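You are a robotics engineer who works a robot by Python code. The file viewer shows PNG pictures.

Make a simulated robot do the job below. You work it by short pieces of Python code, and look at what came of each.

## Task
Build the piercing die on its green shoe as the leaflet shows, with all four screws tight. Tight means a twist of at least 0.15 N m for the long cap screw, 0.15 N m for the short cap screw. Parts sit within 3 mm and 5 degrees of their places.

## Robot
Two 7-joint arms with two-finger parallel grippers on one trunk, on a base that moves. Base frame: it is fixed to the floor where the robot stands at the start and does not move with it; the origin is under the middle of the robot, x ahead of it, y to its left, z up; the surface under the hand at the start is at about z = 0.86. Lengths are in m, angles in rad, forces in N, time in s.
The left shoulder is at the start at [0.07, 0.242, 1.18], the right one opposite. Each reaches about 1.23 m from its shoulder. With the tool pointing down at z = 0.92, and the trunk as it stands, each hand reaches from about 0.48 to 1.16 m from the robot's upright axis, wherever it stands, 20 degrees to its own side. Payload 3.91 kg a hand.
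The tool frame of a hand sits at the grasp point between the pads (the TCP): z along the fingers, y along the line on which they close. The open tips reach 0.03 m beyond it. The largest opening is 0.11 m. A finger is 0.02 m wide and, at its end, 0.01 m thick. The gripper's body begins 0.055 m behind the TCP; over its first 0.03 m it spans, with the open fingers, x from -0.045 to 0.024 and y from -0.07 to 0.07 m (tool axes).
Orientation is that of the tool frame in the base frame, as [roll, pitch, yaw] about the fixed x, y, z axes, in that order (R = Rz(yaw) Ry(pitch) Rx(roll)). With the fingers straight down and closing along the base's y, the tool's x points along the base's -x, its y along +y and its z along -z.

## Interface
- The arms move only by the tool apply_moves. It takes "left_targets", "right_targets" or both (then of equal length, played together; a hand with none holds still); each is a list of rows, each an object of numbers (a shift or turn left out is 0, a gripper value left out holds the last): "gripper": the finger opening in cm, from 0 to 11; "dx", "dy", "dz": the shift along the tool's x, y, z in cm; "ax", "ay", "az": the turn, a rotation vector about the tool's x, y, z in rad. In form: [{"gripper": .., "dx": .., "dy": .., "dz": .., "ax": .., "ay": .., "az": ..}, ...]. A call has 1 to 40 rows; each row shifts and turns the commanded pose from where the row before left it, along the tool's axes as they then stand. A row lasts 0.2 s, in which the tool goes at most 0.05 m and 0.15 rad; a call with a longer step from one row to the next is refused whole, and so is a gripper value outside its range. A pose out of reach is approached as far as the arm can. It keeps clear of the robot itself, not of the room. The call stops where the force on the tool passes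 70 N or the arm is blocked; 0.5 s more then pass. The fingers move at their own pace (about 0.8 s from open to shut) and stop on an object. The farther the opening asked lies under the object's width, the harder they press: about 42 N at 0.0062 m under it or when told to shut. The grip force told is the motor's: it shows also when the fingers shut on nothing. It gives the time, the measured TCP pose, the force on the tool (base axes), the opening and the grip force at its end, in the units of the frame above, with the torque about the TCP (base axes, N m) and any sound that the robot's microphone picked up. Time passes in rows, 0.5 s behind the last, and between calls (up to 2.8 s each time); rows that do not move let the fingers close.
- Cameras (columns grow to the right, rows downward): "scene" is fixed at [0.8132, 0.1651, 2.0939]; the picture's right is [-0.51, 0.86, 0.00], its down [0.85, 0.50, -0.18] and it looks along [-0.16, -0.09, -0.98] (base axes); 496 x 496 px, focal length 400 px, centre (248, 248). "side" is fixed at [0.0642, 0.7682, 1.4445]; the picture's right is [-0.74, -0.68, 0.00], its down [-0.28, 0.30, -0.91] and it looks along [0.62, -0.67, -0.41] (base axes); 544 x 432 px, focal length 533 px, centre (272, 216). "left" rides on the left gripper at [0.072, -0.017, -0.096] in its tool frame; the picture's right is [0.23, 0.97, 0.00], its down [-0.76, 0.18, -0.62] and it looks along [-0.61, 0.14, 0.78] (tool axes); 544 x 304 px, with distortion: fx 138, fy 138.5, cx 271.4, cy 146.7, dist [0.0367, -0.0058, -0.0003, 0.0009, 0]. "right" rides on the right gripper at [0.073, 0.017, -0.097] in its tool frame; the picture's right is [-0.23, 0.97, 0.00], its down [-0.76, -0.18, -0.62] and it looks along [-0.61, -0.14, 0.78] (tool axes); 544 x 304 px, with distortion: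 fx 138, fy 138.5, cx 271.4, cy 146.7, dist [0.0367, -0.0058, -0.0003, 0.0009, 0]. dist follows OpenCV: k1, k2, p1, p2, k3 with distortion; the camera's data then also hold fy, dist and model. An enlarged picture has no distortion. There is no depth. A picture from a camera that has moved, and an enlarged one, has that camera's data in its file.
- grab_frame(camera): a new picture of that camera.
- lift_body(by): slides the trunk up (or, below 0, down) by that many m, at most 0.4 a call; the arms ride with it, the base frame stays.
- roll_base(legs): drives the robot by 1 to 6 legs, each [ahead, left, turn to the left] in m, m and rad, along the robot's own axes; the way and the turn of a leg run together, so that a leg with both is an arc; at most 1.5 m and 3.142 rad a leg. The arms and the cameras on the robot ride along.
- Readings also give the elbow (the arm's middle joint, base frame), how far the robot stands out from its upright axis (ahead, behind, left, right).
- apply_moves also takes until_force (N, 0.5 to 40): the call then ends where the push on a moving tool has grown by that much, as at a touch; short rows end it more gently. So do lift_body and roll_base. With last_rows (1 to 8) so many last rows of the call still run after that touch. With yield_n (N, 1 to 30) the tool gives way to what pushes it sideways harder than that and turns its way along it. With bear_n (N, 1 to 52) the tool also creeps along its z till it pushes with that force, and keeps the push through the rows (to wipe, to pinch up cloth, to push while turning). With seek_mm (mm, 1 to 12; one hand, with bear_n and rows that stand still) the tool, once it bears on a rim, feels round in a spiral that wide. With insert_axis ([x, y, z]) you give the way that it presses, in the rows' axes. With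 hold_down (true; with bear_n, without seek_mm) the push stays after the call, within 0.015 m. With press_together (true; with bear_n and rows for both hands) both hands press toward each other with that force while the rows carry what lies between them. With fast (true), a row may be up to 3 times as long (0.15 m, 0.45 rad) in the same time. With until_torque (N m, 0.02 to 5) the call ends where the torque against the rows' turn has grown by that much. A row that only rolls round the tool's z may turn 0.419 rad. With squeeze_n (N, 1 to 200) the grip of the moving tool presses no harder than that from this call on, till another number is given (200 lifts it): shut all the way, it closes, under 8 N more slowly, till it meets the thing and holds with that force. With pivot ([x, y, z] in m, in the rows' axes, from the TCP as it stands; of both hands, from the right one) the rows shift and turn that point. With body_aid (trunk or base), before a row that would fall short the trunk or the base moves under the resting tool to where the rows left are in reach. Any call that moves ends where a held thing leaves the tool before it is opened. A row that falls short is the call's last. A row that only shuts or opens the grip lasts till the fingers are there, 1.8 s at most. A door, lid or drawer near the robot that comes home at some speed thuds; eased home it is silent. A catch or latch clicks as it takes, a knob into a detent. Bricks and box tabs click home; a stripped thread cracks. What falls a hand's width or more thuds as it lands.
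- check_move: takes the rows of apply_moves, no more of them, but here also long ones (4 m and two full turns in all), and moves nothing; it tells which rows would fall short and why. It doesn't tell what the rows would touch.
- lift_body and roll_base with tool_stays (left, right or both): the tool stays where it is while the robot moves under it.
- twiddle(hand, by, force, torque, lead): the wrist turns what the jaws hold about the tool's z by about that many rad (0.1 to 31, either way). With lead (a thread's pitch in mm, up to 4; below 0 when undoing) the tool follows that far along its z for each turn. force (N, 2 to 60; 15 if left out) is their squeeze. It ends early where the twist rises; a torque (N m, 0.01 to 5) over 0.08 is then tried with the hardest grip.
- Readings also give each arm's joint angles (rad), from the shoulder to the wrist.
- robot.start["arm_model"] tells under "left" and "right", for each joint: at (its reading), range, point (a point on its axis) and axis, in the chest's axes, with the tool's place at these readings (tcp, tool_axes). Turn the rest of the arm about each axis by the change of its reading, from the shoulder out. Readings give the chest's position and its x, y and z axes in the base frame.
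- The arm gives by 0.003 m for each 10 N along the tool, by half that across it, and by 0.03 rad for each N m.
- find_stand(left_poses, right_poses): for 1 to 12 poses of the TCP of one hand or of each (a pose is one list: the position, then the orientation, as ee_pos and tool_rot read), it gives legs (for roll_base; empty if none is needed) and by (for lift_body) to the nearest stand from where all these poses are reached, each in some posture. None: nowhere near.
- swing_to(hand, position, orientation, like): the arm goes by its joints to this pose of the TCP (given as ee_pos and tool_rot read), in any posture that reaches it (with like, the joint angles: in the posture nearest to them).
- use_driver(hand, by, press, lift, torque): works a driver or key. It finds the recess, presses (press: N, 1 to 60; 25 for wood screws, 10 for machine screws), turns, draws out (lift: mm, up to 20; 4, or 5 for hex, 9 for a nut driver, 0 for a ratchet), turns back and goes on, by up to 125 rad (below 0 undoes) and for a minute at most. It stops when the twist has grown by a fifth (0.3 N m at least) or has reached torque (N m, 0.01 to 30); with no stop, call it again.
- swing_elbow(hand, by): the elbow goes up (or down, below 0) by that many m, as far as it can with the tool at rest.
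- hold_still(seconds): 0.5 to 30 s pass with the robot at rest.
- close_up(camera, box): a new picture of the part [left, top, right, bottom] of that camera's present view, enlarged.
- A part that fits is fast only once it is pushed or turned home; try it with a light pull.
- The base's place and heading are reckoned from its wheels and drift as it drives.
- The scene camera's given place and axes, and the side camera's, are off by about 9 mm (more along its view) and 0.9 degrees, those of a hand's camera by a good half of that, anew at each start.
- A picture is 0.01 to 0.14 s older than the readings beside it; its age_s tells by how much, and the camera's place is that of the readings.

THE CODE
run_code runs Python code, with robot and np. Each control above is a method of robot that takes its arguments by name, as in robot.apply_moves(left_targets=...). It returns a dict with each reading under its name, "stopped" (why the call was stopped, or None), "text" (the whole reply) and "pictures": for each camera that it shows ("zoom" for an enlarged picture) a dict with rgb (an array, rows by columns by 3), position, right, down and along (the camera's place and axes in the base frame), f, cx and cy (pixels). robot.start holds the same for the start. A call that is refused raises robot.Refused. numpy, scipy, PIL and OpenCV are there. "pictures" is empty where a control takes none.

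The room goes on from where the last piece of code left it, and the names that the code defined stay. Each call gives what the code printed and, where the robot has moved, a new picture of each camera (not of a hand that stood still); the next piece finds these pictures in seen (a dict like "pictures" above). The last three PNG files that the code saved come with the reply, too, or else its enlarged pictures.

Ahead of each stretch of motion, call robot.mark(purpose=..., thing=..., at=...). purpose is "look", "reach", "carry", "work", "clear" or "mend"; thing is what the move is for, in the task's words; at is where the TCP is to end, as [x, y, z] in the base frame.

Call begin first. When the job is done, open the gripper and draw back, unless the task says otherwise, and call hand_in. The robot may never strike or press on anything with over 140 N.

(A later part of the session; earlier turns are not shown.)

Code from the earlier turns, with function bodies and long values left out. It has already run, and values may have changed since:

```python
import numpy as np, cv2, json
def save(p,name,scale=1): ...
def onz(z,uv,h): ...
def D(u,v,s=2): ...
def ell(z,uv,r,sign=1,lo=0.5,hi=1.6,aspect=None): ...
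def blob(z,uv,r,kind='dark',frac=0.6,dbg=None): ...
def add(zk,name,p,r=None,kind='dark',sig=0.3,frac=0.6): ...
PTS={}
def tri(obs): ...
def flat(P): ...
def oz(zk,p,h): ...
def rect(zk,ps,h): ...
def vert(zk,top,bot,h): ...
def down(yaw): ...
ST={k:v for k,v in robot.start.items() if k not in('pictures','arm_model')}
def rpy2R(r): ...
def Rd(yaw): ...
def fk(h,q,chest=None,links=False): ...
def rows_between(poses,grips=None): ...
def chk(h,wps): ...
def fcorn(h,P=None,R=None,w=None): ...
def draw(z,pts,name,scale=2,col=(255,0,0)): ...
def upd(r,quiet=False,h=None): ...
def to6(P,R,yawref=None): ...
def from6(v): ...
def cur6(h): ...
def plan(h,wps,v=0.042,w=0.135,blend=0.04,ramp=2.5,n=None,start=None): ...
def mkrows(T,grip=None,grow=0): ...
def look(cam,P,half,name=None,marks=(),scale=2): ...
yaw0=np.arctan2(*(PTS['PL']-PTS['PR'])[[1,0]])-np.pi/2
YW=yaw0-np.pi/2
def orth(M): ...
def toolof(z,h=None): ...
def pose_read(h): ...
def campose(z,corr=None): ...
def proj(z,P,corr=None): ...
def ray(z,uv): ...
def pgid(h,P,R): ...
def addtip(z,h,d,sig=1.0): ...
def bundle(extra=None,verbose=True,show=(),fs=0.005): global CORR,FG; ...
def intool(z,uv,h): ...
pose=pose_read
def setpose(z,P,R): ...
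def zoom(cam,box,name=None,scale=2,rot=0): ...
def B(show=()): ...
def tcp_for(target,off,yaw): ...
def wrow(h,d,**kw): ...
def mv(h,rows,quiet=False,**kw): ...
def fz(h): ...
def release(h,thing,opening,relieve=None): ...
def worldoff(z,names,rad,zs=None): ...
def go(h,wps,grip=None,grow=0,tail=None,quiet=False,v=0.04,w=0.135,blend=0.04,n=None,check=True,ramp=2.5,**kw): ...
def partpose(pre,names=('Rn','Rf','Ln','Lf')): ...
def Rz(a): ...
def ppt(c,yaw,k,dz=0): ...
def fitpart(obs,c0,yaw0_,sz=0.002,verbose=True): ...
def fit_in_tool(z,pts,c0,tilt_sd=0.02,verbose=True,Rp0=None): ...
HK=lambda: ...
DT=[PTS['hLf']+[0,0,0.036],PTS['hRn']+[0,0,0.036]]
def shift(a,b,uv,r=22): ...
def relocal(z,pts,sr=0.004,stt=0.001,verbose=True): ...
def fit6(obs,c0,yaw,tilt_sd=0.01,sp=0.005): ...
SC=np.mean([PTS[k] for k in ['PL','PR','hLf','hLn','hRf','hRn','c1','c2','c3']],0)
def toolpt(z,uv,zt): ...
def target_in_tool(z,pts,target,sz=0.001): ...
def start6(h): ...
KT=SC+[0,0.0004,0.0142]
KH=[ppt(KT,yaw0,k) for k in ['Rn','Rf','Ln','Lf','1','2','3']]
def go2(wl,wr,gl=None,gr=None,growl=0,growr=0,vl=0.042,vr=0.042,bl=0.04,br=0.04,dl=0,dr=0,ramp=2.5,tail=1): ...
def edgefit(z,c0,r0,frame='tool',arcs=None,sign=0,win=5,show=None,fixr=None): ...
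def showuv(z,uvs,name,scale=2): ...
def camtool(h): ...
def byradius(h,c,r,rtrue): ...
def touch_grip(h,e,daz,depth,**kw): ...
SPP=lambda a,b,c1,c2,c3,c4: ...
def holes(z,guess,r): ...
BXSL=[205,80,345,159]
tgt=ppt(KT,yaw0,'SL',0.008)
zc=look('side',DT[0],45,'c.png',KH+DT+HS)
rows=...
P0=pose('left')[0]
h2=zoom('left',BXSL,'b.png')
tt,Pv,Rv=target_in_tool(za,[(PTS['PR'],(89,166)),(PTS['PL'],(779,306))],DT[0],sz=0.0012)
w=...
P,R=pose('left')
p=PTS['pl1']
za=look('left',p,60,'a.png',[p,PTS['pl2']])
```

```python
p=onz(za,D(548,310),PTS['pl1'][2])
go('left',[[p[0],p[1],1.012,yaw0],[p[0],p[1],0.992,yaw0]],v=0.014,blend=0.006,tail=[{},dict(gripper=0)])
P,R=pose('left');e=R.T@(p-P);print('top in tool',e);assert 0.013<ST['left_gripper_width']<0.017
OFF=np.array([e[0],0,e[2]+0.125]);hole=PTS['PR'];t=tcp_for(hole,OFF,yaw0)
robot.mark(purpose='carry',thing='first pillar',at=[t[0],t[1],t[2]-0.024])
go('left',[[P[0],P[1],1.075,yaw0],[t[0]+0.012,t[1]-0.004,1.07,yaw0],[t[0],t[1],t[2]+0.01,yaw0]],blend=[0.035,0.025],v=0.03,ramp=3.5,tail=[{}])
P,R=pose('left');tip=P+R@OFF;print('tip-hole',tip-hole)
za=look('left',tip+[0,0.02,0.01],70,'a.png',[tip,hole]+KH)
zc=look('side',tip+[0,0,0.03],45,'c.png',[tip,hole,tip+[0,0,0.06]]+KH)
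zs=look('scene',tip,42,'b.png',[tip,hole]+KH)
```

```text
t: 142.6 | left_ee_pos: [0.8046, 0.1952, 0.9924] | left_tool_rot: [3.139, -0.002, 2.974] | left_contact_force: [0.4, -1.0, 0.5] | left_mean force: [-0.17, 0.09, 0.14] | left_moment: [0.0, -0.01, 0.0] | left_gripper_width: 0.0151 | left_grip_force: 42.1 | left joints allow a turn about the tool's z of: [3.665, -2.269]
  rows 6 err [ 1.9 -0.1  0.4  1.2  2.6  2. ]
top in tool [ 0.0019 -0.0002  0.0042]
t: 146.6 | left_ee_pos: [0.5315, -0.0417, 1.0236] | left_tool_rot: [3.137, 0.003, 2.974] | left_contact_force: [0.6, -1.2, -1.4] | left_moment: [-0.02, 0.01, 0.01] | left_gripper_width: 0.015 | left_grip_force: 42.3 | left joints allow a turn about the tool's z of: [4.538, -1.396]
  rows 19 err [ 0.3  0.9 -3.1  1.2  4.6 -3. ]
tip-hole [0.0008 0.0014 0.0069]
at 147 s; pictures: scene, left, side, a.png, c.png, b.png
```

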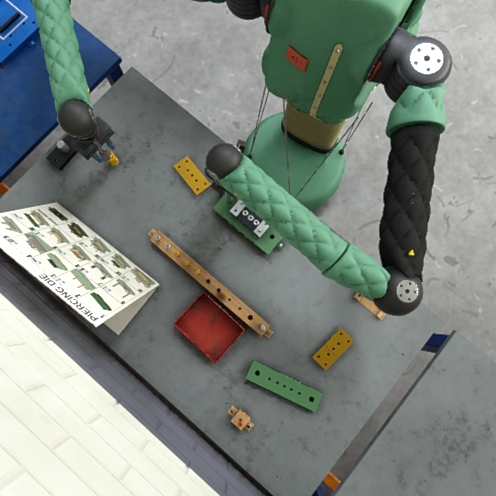

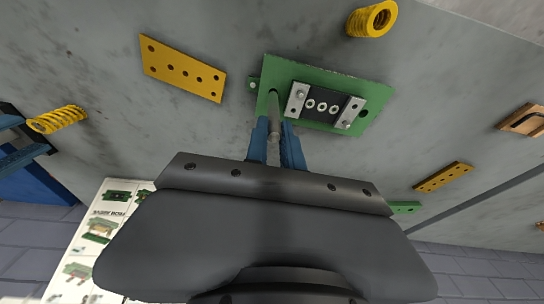

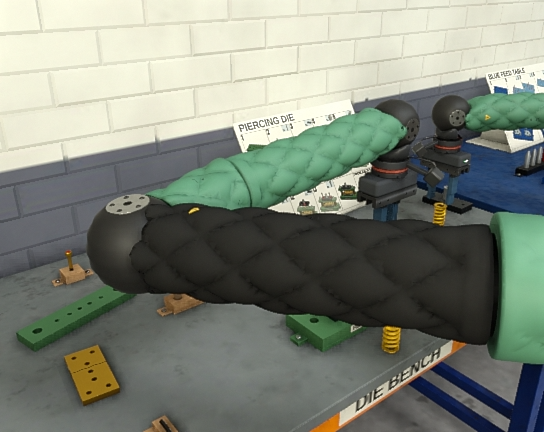

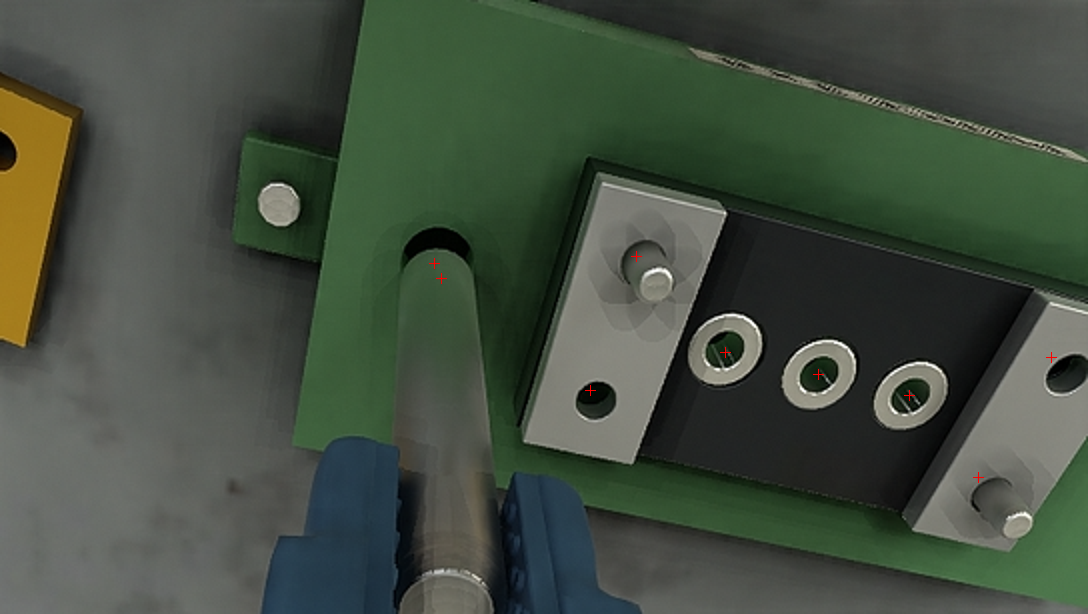

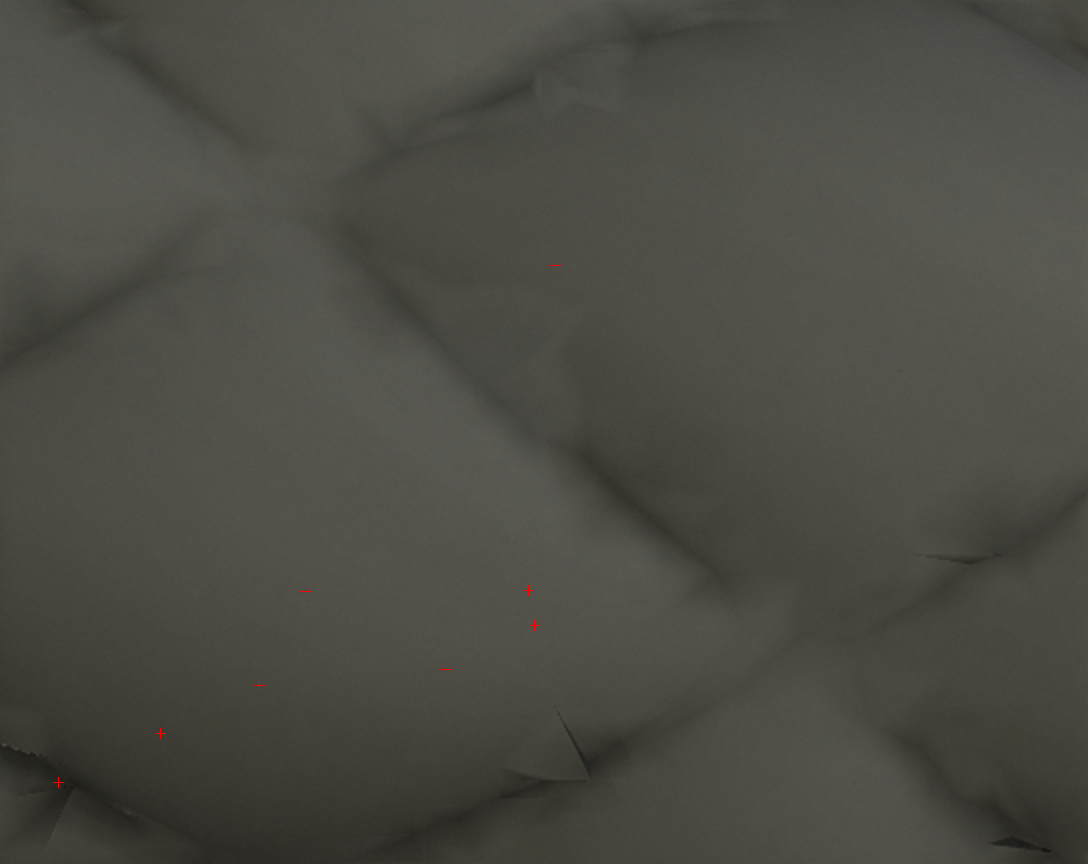

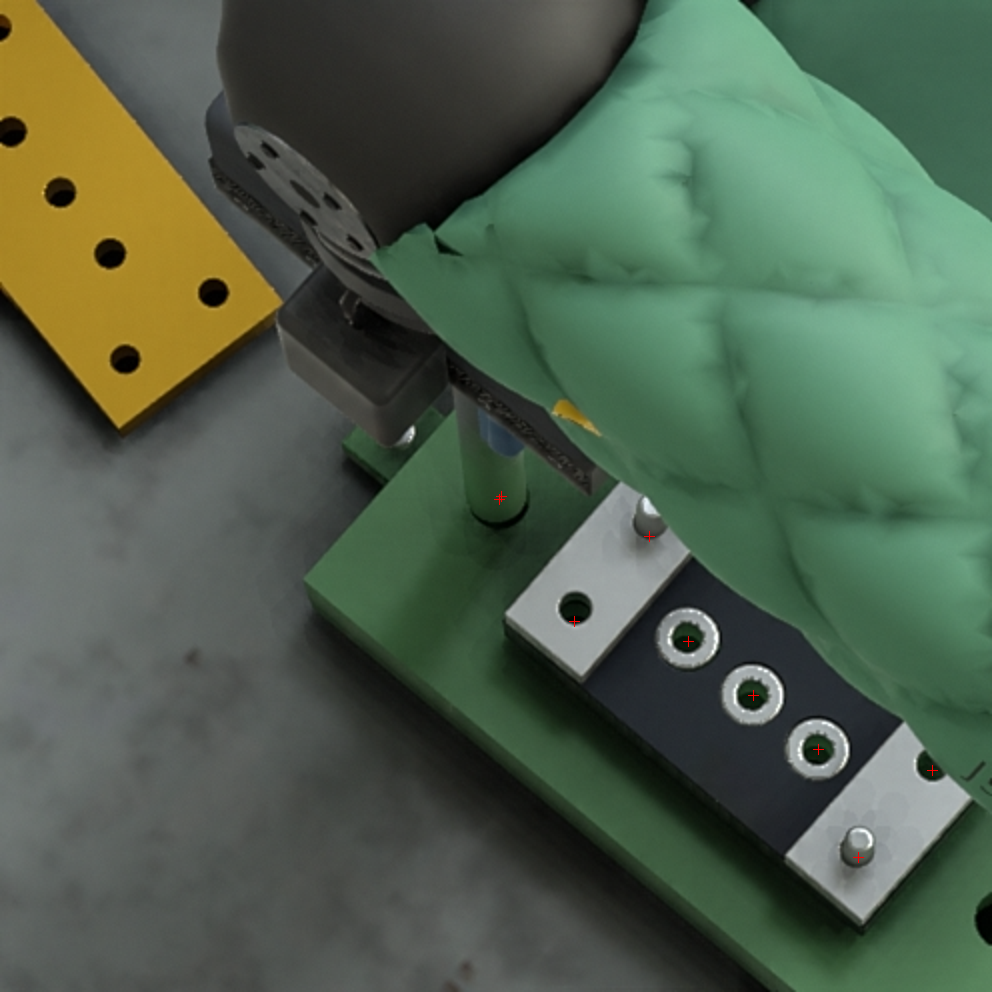

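```python
hz=(R.T@(hole-P))[2]
ht=toolpt(za,D(437,262),hz);pt=toolpt(za,D(438.5,281),OFF[2]);print(ht,pt,OFF,R@(ht-pt))
e=ht-pt
rows=[dict(dx=float(e[0]*70),dy=float(e[1]*50+0.03),dz=0.2,ax=0.003,ay=0.002),dict(dz=0.3),dict(dz=0.3),dict(dz=0.3)]+[dict(dz=0.5)]*6
P0=pose('left')[0]
r=mv('left',rows,until_force=15,pivot=[0,0,0.128])
P,R=pose('left');print('went',P-P0,'tip-hole',P+R@OFF-hole)
za=look('left',tip+[0,0.02,0.01],70,'a.png',[hole]+KH)
```

```text
[ 0.003  -0.0011  0.1361] [ 0.0012 -0.0004  0.1292] [0.0019 0.     0.1292] [-0.0018 -0.0004 -0.0069]
t: 149.2 | left_ee_pos: [0.5312, -0.0434, 0.9962] | left_tool_rot: [-3.141, -0.009, 2.974] | left_contact_force: [0.0, 0.8, -1.6] | left_moment: [-0.04, 0.08, -0.01] | left_gripper_width: 0.015 | left_grip_force: 42.0 | left joints allow a turn about the tool's z of: [4.538, -1.396] | stopped in row 10 (left hand): the force on the tool changed by as much as was asked; the commanded pose now lies on the row's line, as far along as the tool got
went [-0.0003 -0.0017 -0.0274] tip-hole [-0.0012 -0.0007 -0.0205]
at 149 s; pictures: scene, left, side, a.png
```

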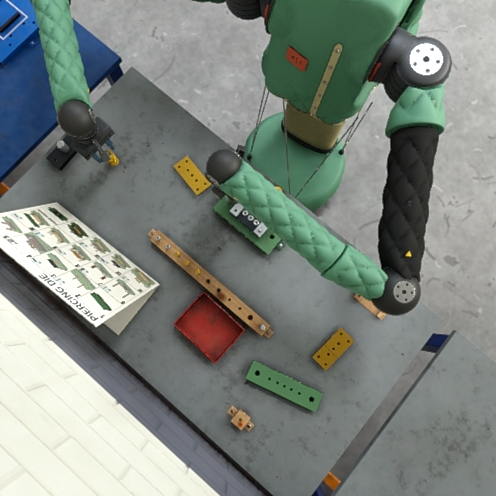

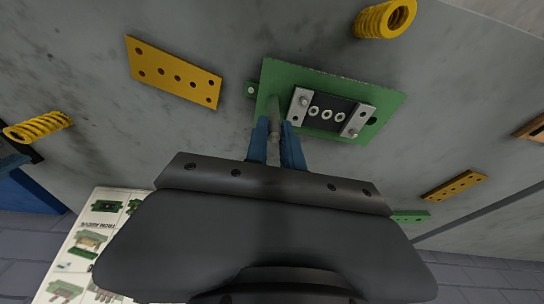

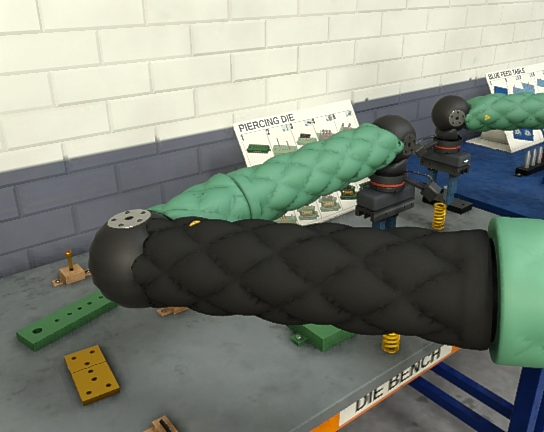

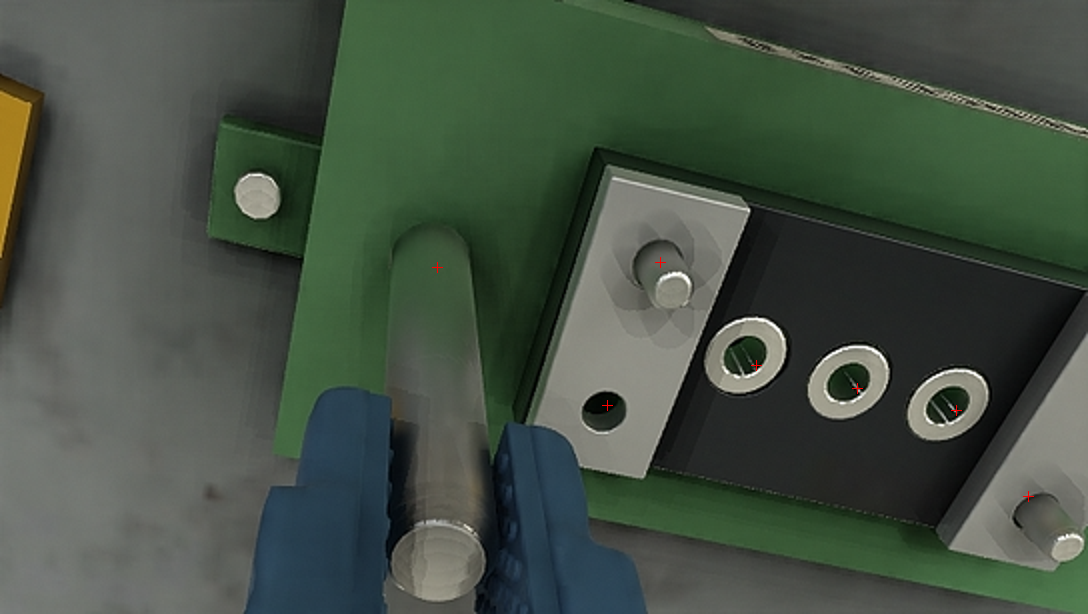

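```python
robot.mark(purpose='work',thing='first pillar',at=[0.531,-0.043,0.995])
s=cur6('left');print(s)
P0=pose('left')[0]
r=mv('left',[dict(dz=0.3,ay=-0.004),dict(dz=0.35,ay=-0.003)],pivot=[0,0,0.118])
P,R=pose('left');print('went',P-P0,'tip-hole',P+R@OFF-hole)
```

```text
[ 0.5312 -0.0434  0.9962 -0.1676 -0.0006  0.009 ]
t: 149.7 | left_ee_pos: [0.5303, -0.0417, 0.9965] | left_tool_rot: [-3.137, 0.003, 2.971] | left_contact_force: [1.2, 0.4, 16.3] | left_moment: [-0.02, 0.07, 0.0] | left_gripper_width: 0.015 | left_grip_force: 42.3 | left joints allow a turn about the tool's z of: [4.538, -1.396]
went [-0.0009  0.0017  0.0003] tip-hole [-0.0006  0.0002 -0.0202]
at 150 s; pictures: scene, side
```

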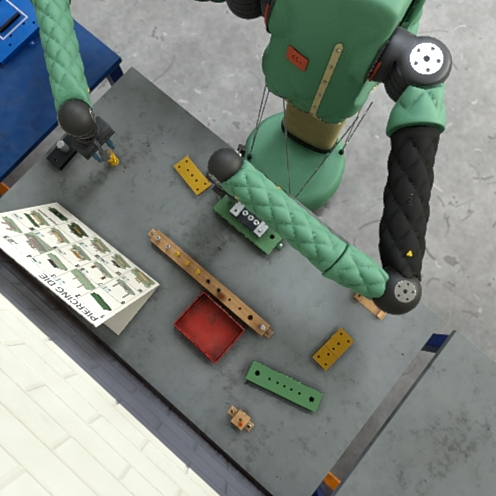

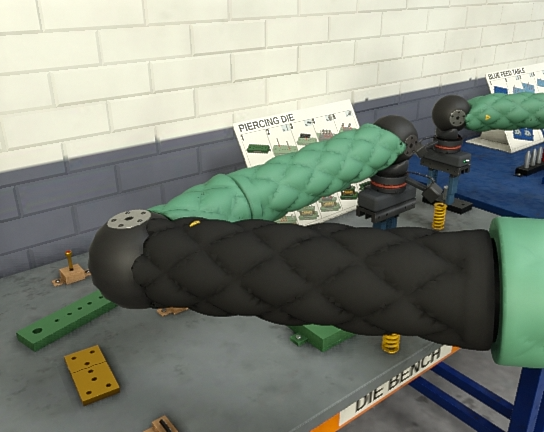

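```python
release('left','first pillar',2.7,relieve=0.62)
P,R=pose('left');p=PTS['pl2']
robot.mark(purpose='reach',thing='second pillar',at=[p[0],p[1],0.993])
go('left',[[P[0],P[1],1.06,yaw0],[p[0]+0.002,p[1],1.055,yaw0],[p[0]+0.002,p[1],1.027,yaw0]],blend=[0.025,0.02],v=0.036,tail=[{}])
za=look('left',p,60,'a.png',[p])
PT={k:PTS[k]+[0,0,0.105] for k in('PR','PL')}
zs=look('scene',SC+[0,0,0.04],45,'c.png',[PT['PR']])
zc=look('side',PT['PR'],45,'b.png',[PT['PR']])
```

```text
t: 154.0 | left_ee_pos: [0.8106, 0.2368, 1.0269] | left_tool_rot: [-3.136, 0.002, 2.973] | left_contact_force: [0.0, -0.1, -0.4] | left_moment: [0.02, -0.01, 0.01] | left_gripper_width: 0.0269 | left_grip_force: 0.1 | left joints allow a turn about the tool's z of: [3.665, -2.269]
  rows 16 err [-0.5  0.5 -0.1  0.2 -5.6 -2. ]
at 154 s; pictures: scene, left, side, a.png, c.png, b.png
```

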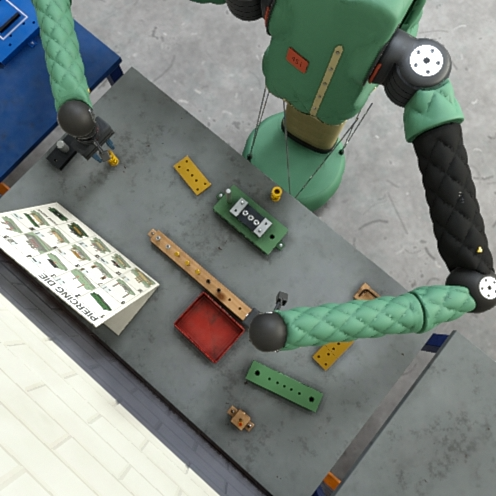

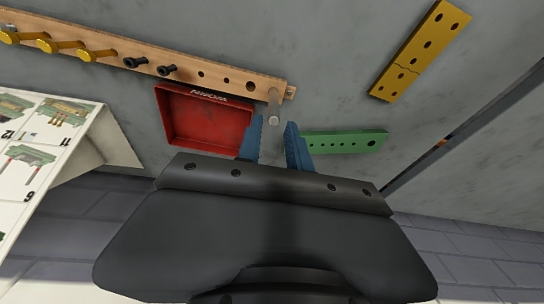

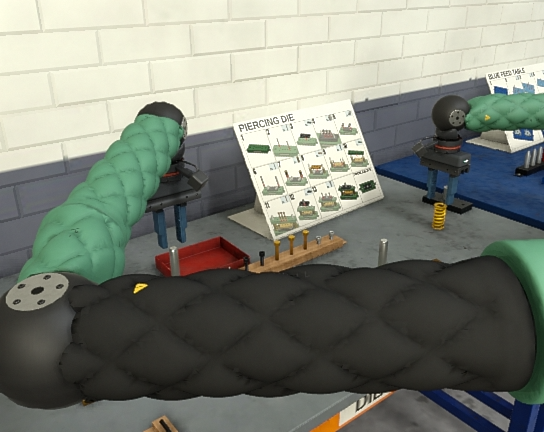

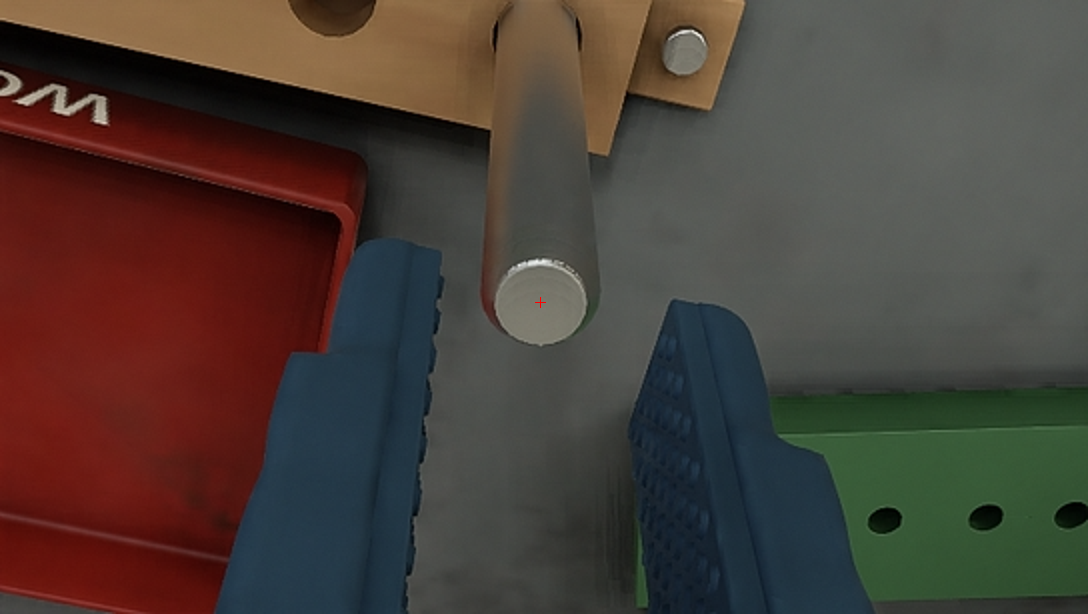

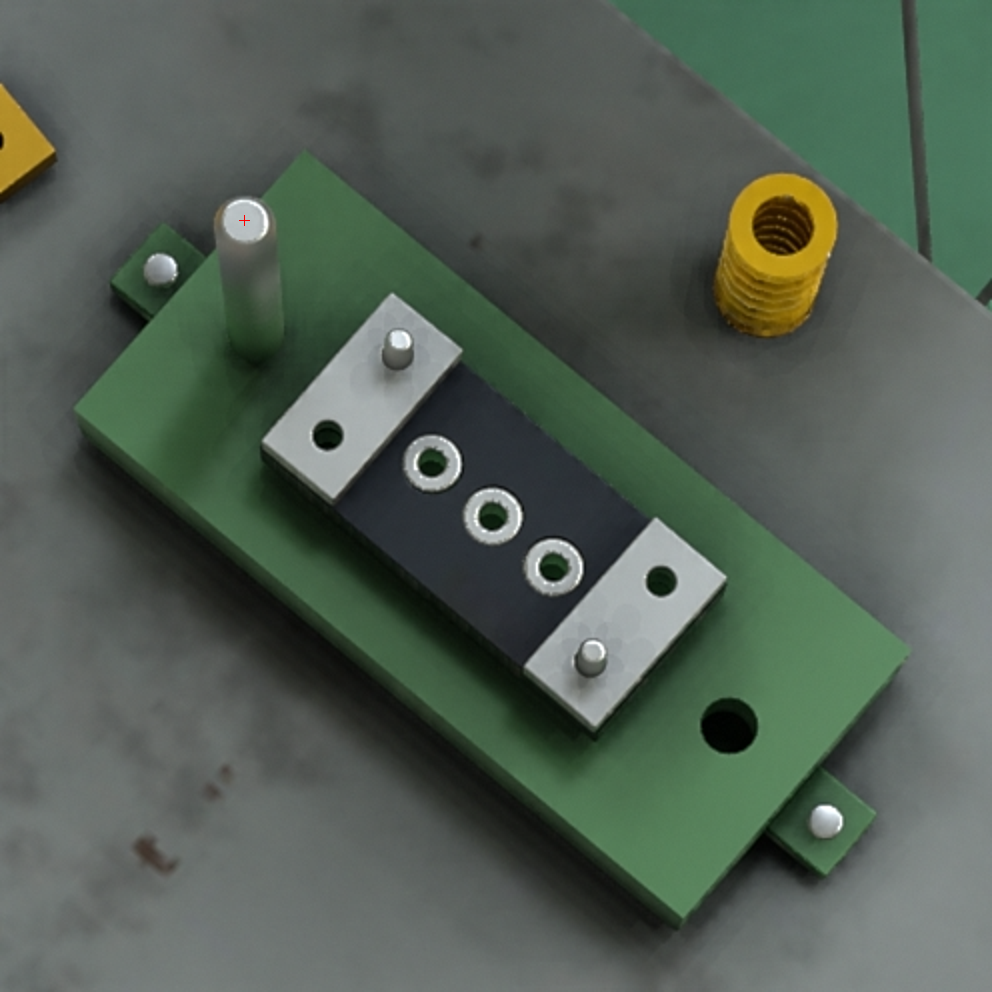

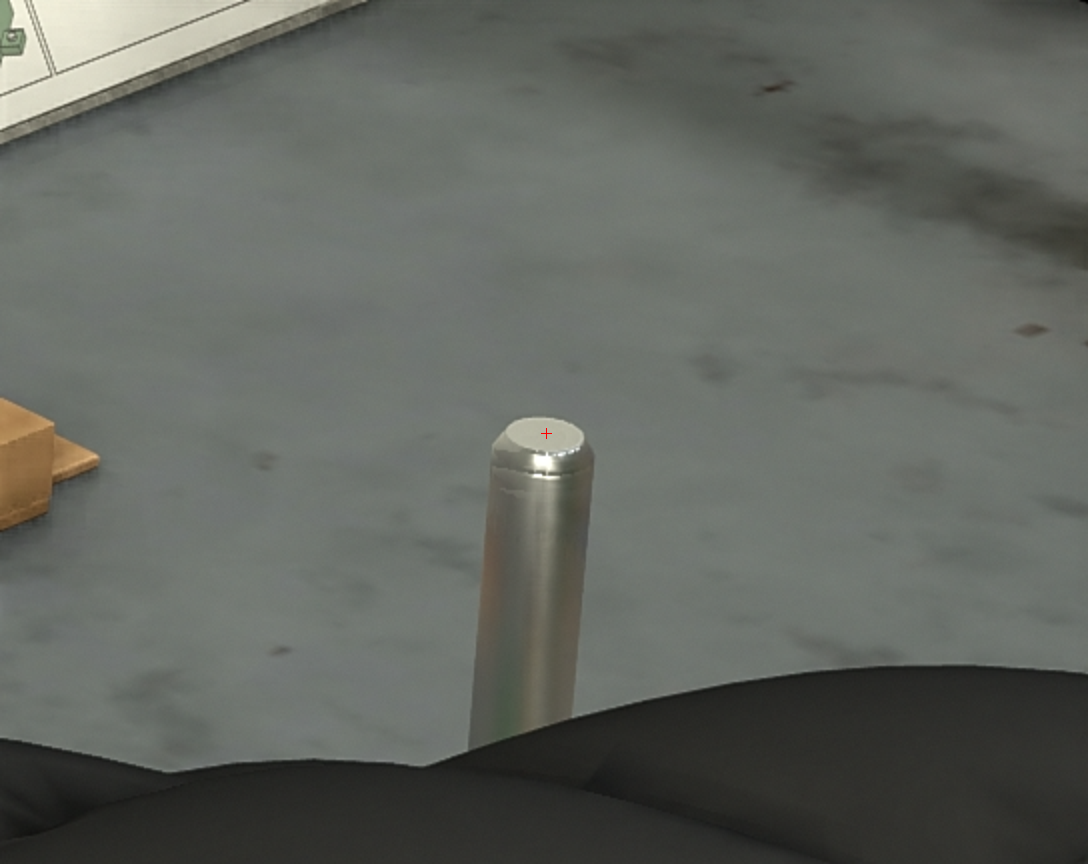

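```python
p=onz(za,D(541,305),PTS['pl2'][2])
go('left',[[p[0],p[1],1.012,yaw0],[p[0],p[1],0.992,yaw0]],v=0.014,blend=0.006,tail=[{},dict(gripper=0)])
P,R=pose('left');e=R.T@(p-P);print('top in tool',e);assert 0.013<ST['left_gripper_width']<0.017
OFF=np.array([e[0],0,e[2]+0.125]);hole=PTS['PL'];t=tcp_for(hole,OFF,yaw0)
robot.mark(purpose='carry',thing='second pillar',at=[t[0],t[1],t[2]-0.02])
go('left',[[P[0],P[1],1.068,yaw0],[t[0]+0.008,t[1]+0.006,1.062,yaw0],[t[0],t[1],t[2]+0.01,yaw0]],blend=[0.035,0.02],v=0.03,ramp=3.5,tail=[{}])
P,R=pose('left');tip=P+R@OFF;print('tip-hole',tip-hole)
za=look('left',tip+[0,-0.02,0.01],70,'a.png',[tip,hole]+KH)
zs=look('scene',tip,42,'b.png',[tip,hole]+KH)
```

```text
t: 155.9 | left_ee_pos: [0.8101, 0.2358, 0.9918] | left_tool_rot: [3.138, 0.006, 2.972] | left_contact_force: [-0.4, -0.1, -0.6] | left_mean force: [-0.27, -0.19, -0.01] | left_moment: [0.01, -0.01, -0.02] | left_gripper_width: 0.015 | left_grip_force: 42.3 | left joints allow a turn about the tool's z of: [3.665, -2.269]
  rows 6 err [ 0.6 -0.6 -0.2 -0.8  3.6 -6. ]
top in tool [0.0008 0.0004 0.0031]
t: 160.1 | left_ee_pos: [0.558, 0.1282, 1.0237] | left_tool_rot: [3.138, 0.002, 2.975] | left_contact_force: [-0.7, 1.4, -2.5] | left_moment: [0.04, -0.04, 0.01] | left_gripper_width: 0.015 | left_grip_force: 41.7 | left joints allow a turn about the tool's z of: [4.189, -1.571]
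  rows 16 err [-1.1 -0.6 -1.9  2.2  3.6 -2. ]
tip-hole [-0.0008 -0.0002  0.0081]
at 160 s; pictures: scene, left, side, a.png, b.png
```

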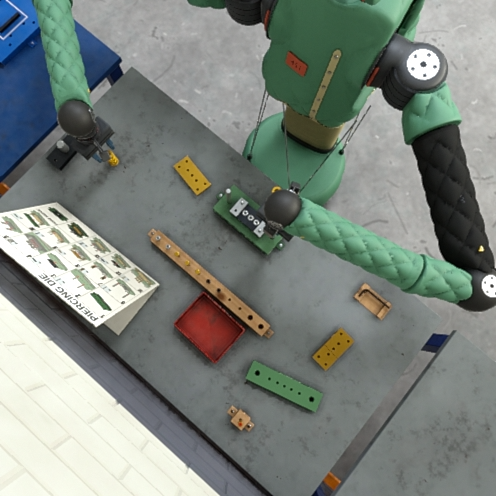

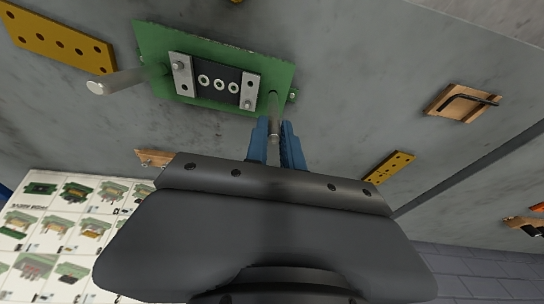

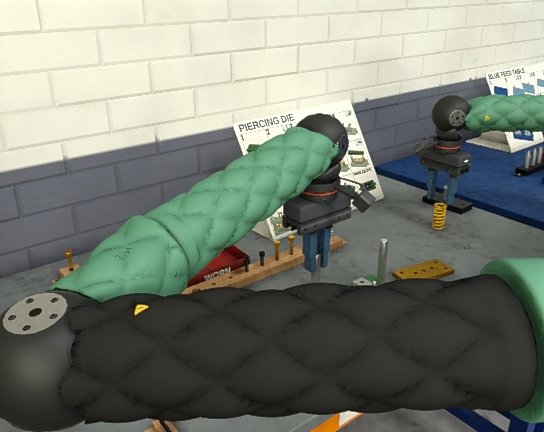

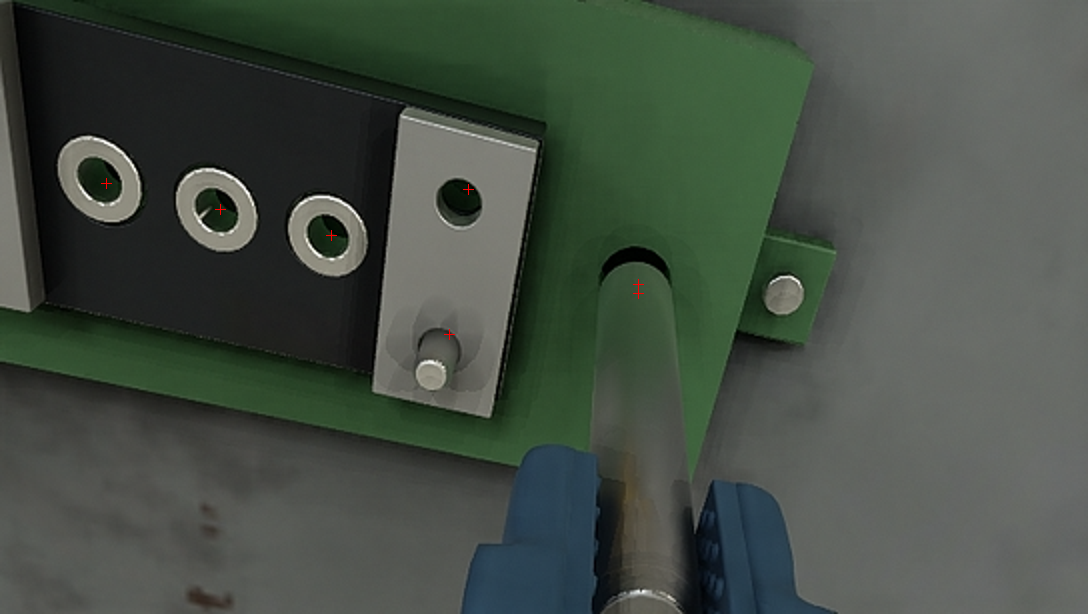

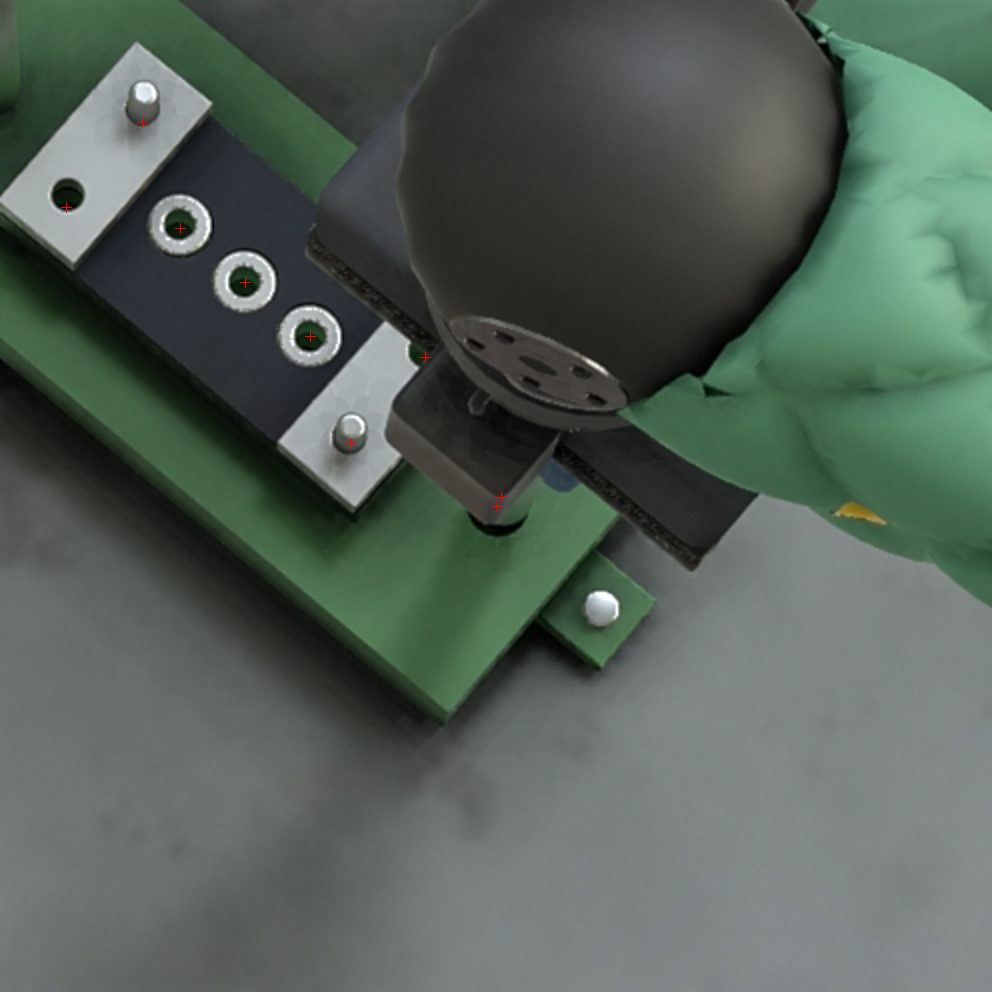

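```python
hz=(R.T@(hole-P))[2]
ht=toolpt(za,D(635.5,281),hz);pt=toolpt(za,D(635.5,294),OFF[2]);e=ht-pt;print(ht,pt,OFF,e)
rows=[dict(dx=float(e[0]*70-0.03),dy=float(e[1]*70),dz=0.25),dict(dz=0.3),dict(dz=0.3),dict(dz=0.3)]+[dict(dz=0.5)]*3+[dict(dz=0.25)]*3
P0=pose('left')[0]
r=mv('left',rows,until_force=24)
P,R=pose('left');print('went',P-P0,'tip-hole',P+R@OFF-hole)
```

```text
[ 0.0006 -0.0006  0.1363] [ 0.0005 -0.0006  0.1281] [0.0008 0.     0.1281] [0.0001 0.     0.0081]
t: 162.4 | left_ee_pos: [0.5584, 0.1281, 0.9975] | left_tool_rot: [3.135, 0.003, 2.977] | left_contact_force: [0.1, 1.4, 17.2] | left_moment: [0.13, -0.04, -0.03] | left_gripper_width: 0.015 | left_grip_force: 42.0 | left joints allow a turn about the tool's z of: [4.189, -1.745]
went [ 0.0004 -0.0001 -0.0262] tip-hole [-0.0002  0.0001 -0.0181]
at 162 s; pictures: scene, left, side
```

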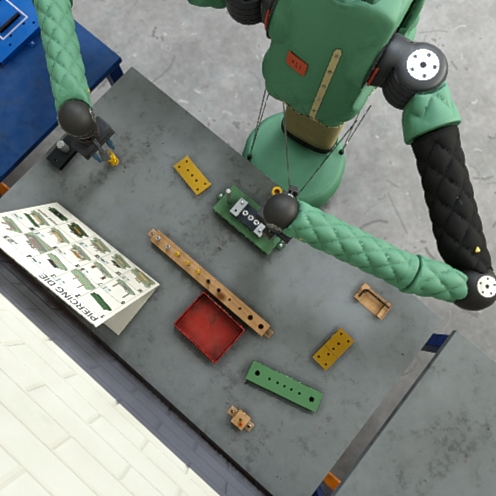

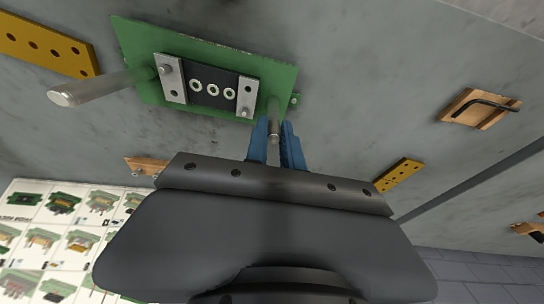

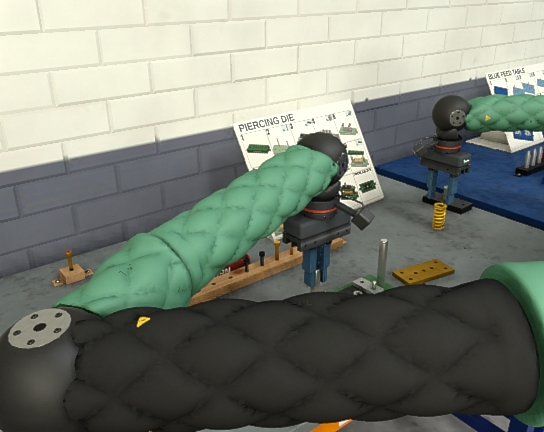

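```python
release('left','second pillar',4.4,relieve=0.64)
P,R=pose('left');p=PTS['sp2'];print(p)
robot.mark(purpose='reach',thing='first spring',at=[p[0],p[1],0.929])
go('left',[[P[0],P[1],1.055,yaw0],[p[0]+0.01,p[1],1.04,yaw0],[p[0],p[1],0.99,yaw0],[p[0],p[1],0.96,yaw0]],blend=[0.02,0.035,0.01],v=0.03,tail=[{}])
za=look('left',p,70,'a.png',[p])
zs=look('scene',SC+[0,0,0.04],45,'c.png',[PT['PR'],PT['PL']])
zc=look('side',PT['PL'],45,'b.png',[PT['PL']])
```

```text
[0.4347 0.072  0.9189]
t: 166.1 | left_ee_pos: [0.4358, 0.0715, 0.959] | left_tool_rot: [3.139, 0.003, 2.973] | left_contact_force: [-0.1, -0.1, 0.1] | left_moment: [-0.02, 0.0, 0.0] | left_gripper_width: 0.0439 | left_grip_force: 0.1 | left joints allow a turn about the tool's z of: [4.538, -1.396]
  rows 12 err [ 1.1 -0.5 -1.   0.2  2.6 -3. ]
at 166 s; pictures: scene, left, side, a.png, c.png, b.png
```

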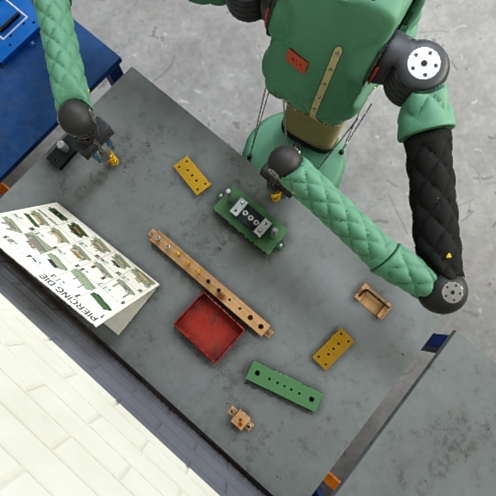

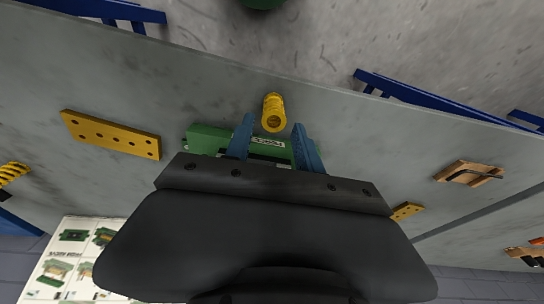

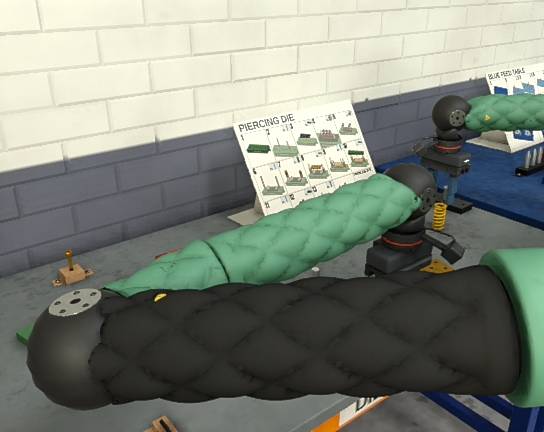

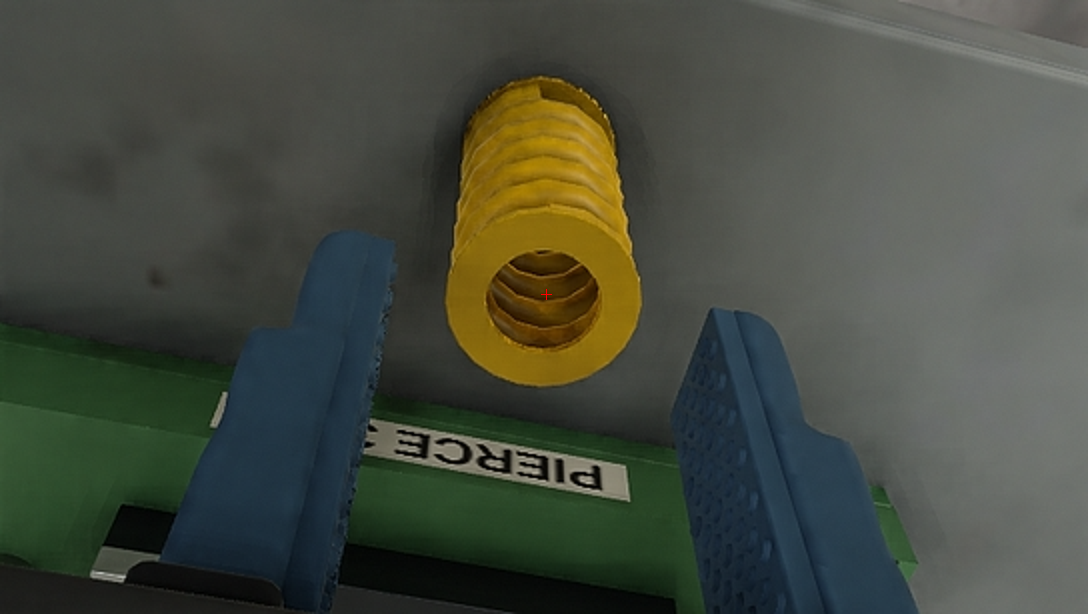

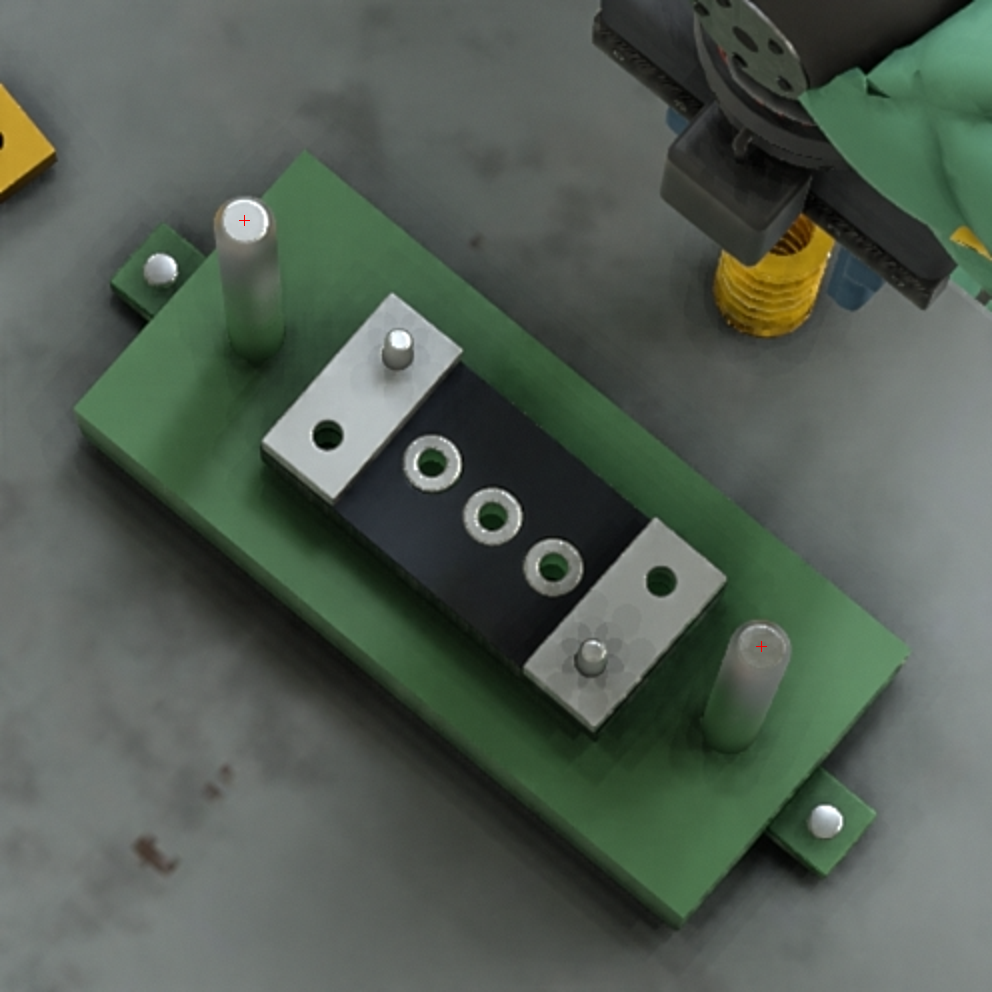

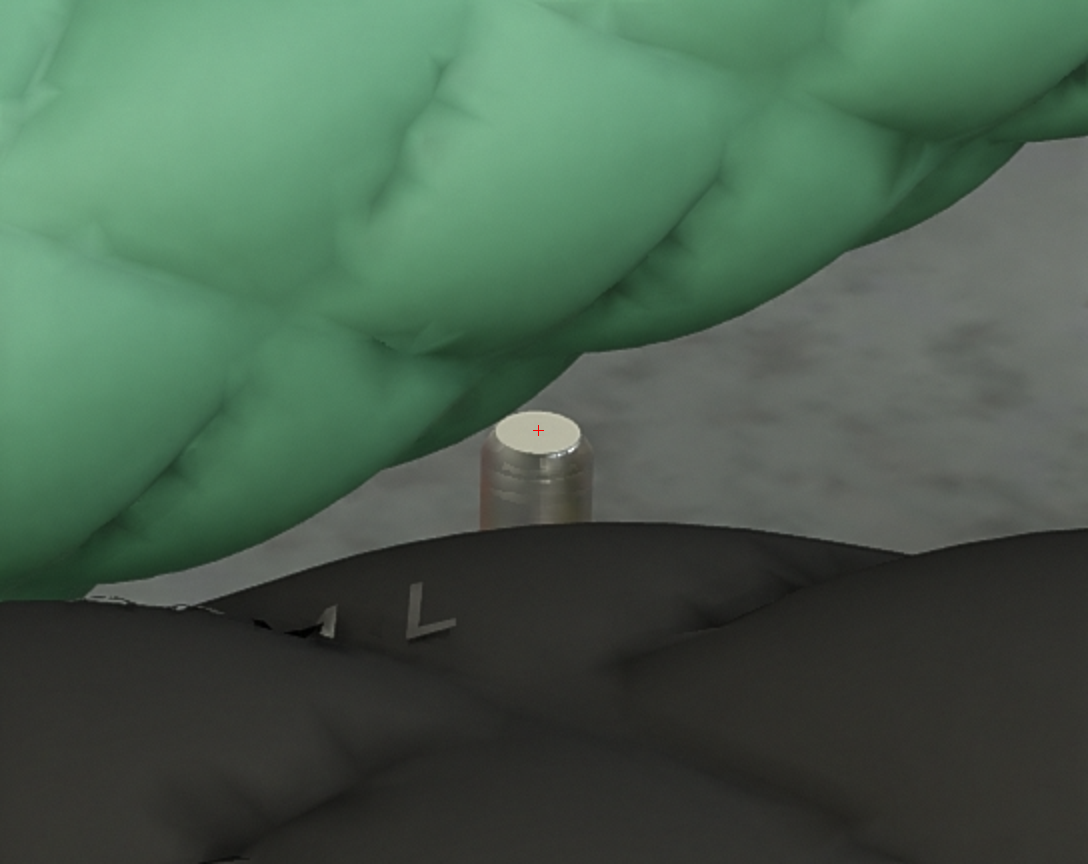

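```python
pl=onz(za,D(543,299),0.9189)
zr=look('right',PTS['sp1'],70)
P,R=toolof(zr);sh=[]
c,r,res=edgefit(zr,R.T@(PTS['sp1']-P),0.009,win=7,show=sh);pr=P+R@c;print(pr-PTS['sp1'],r,res)
P,R=toolof(za);c,r,res=edgefit(za,R.T@(pl-P),0.009,win=4);print(P+R@c-pl,r,res)
TL=plan('left',[[pl[0],pl[1],0.9314,yaw0]],0.012,n=4,start=start6('left'));TR=plan('right',[[pr[0],pr[1],0.9314,YW]],0.012,n=4,start=start6('right'))
upd(robot.apply_moves(left_targets=mkrows(TL)+[{},dict(gripper=0)],right_targets=mkrows(TR)+[{},dict(gripper=0)],squeeze_n=22))
BP={'left':[205,80,345,159],'right':[195,75,335,154]}
hl=zoom('left',BP['left'],'a.png');hr=zoom('right',BP['right'],'b.png')
for h,p in[('left',pl),('right',pr)]:
    P,R=pose(h);print(R.T@(p-P))
```

```text
[-0.0002  0.0007 -0.    ] 0.008247192450141194 0.12480948352513749
[0.0003 0.     0.    ] 0.008418233744450077 0.08357556203480217
t: 168.7 | left_ee_pos: [0.4349, 0.0717, 0.93] | left_tool_rot: [3.135, -0.001, 2.975] | left_contact_force: [-0.8, 0.3, -0.2] | left_mean force: [-0.19, 0.1, -0.02] | left_moment: [0.01, -0.01, 0.03] | left_gripper_width: 0.0287 | left_grip_force: 19.8 | right_ee_pos: [0.6006, -0.4344, 0.9338] | right_tool_rot: [3.141, 0.008, 1.406] | right_contact_force: [-1.2, -0.9, 3.1] | right_mean force: [-0.08, -0.05, 0.73] | right_moment: [0.0, 0.1, 0.03] | right_gripper_width: 0.0294 | right_grip_force: 19.8 | left joints allow a turn about the tool's z of: [4.538, -1.396] | right joints allow a turn about the tool's z of: [3.491, -2.269]
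[-0.0006 -0.0001  0.0111]
[0.0008 0.     0.0147]
at 169 s; pictures: scene, right, left, side, a.png, b.png
```

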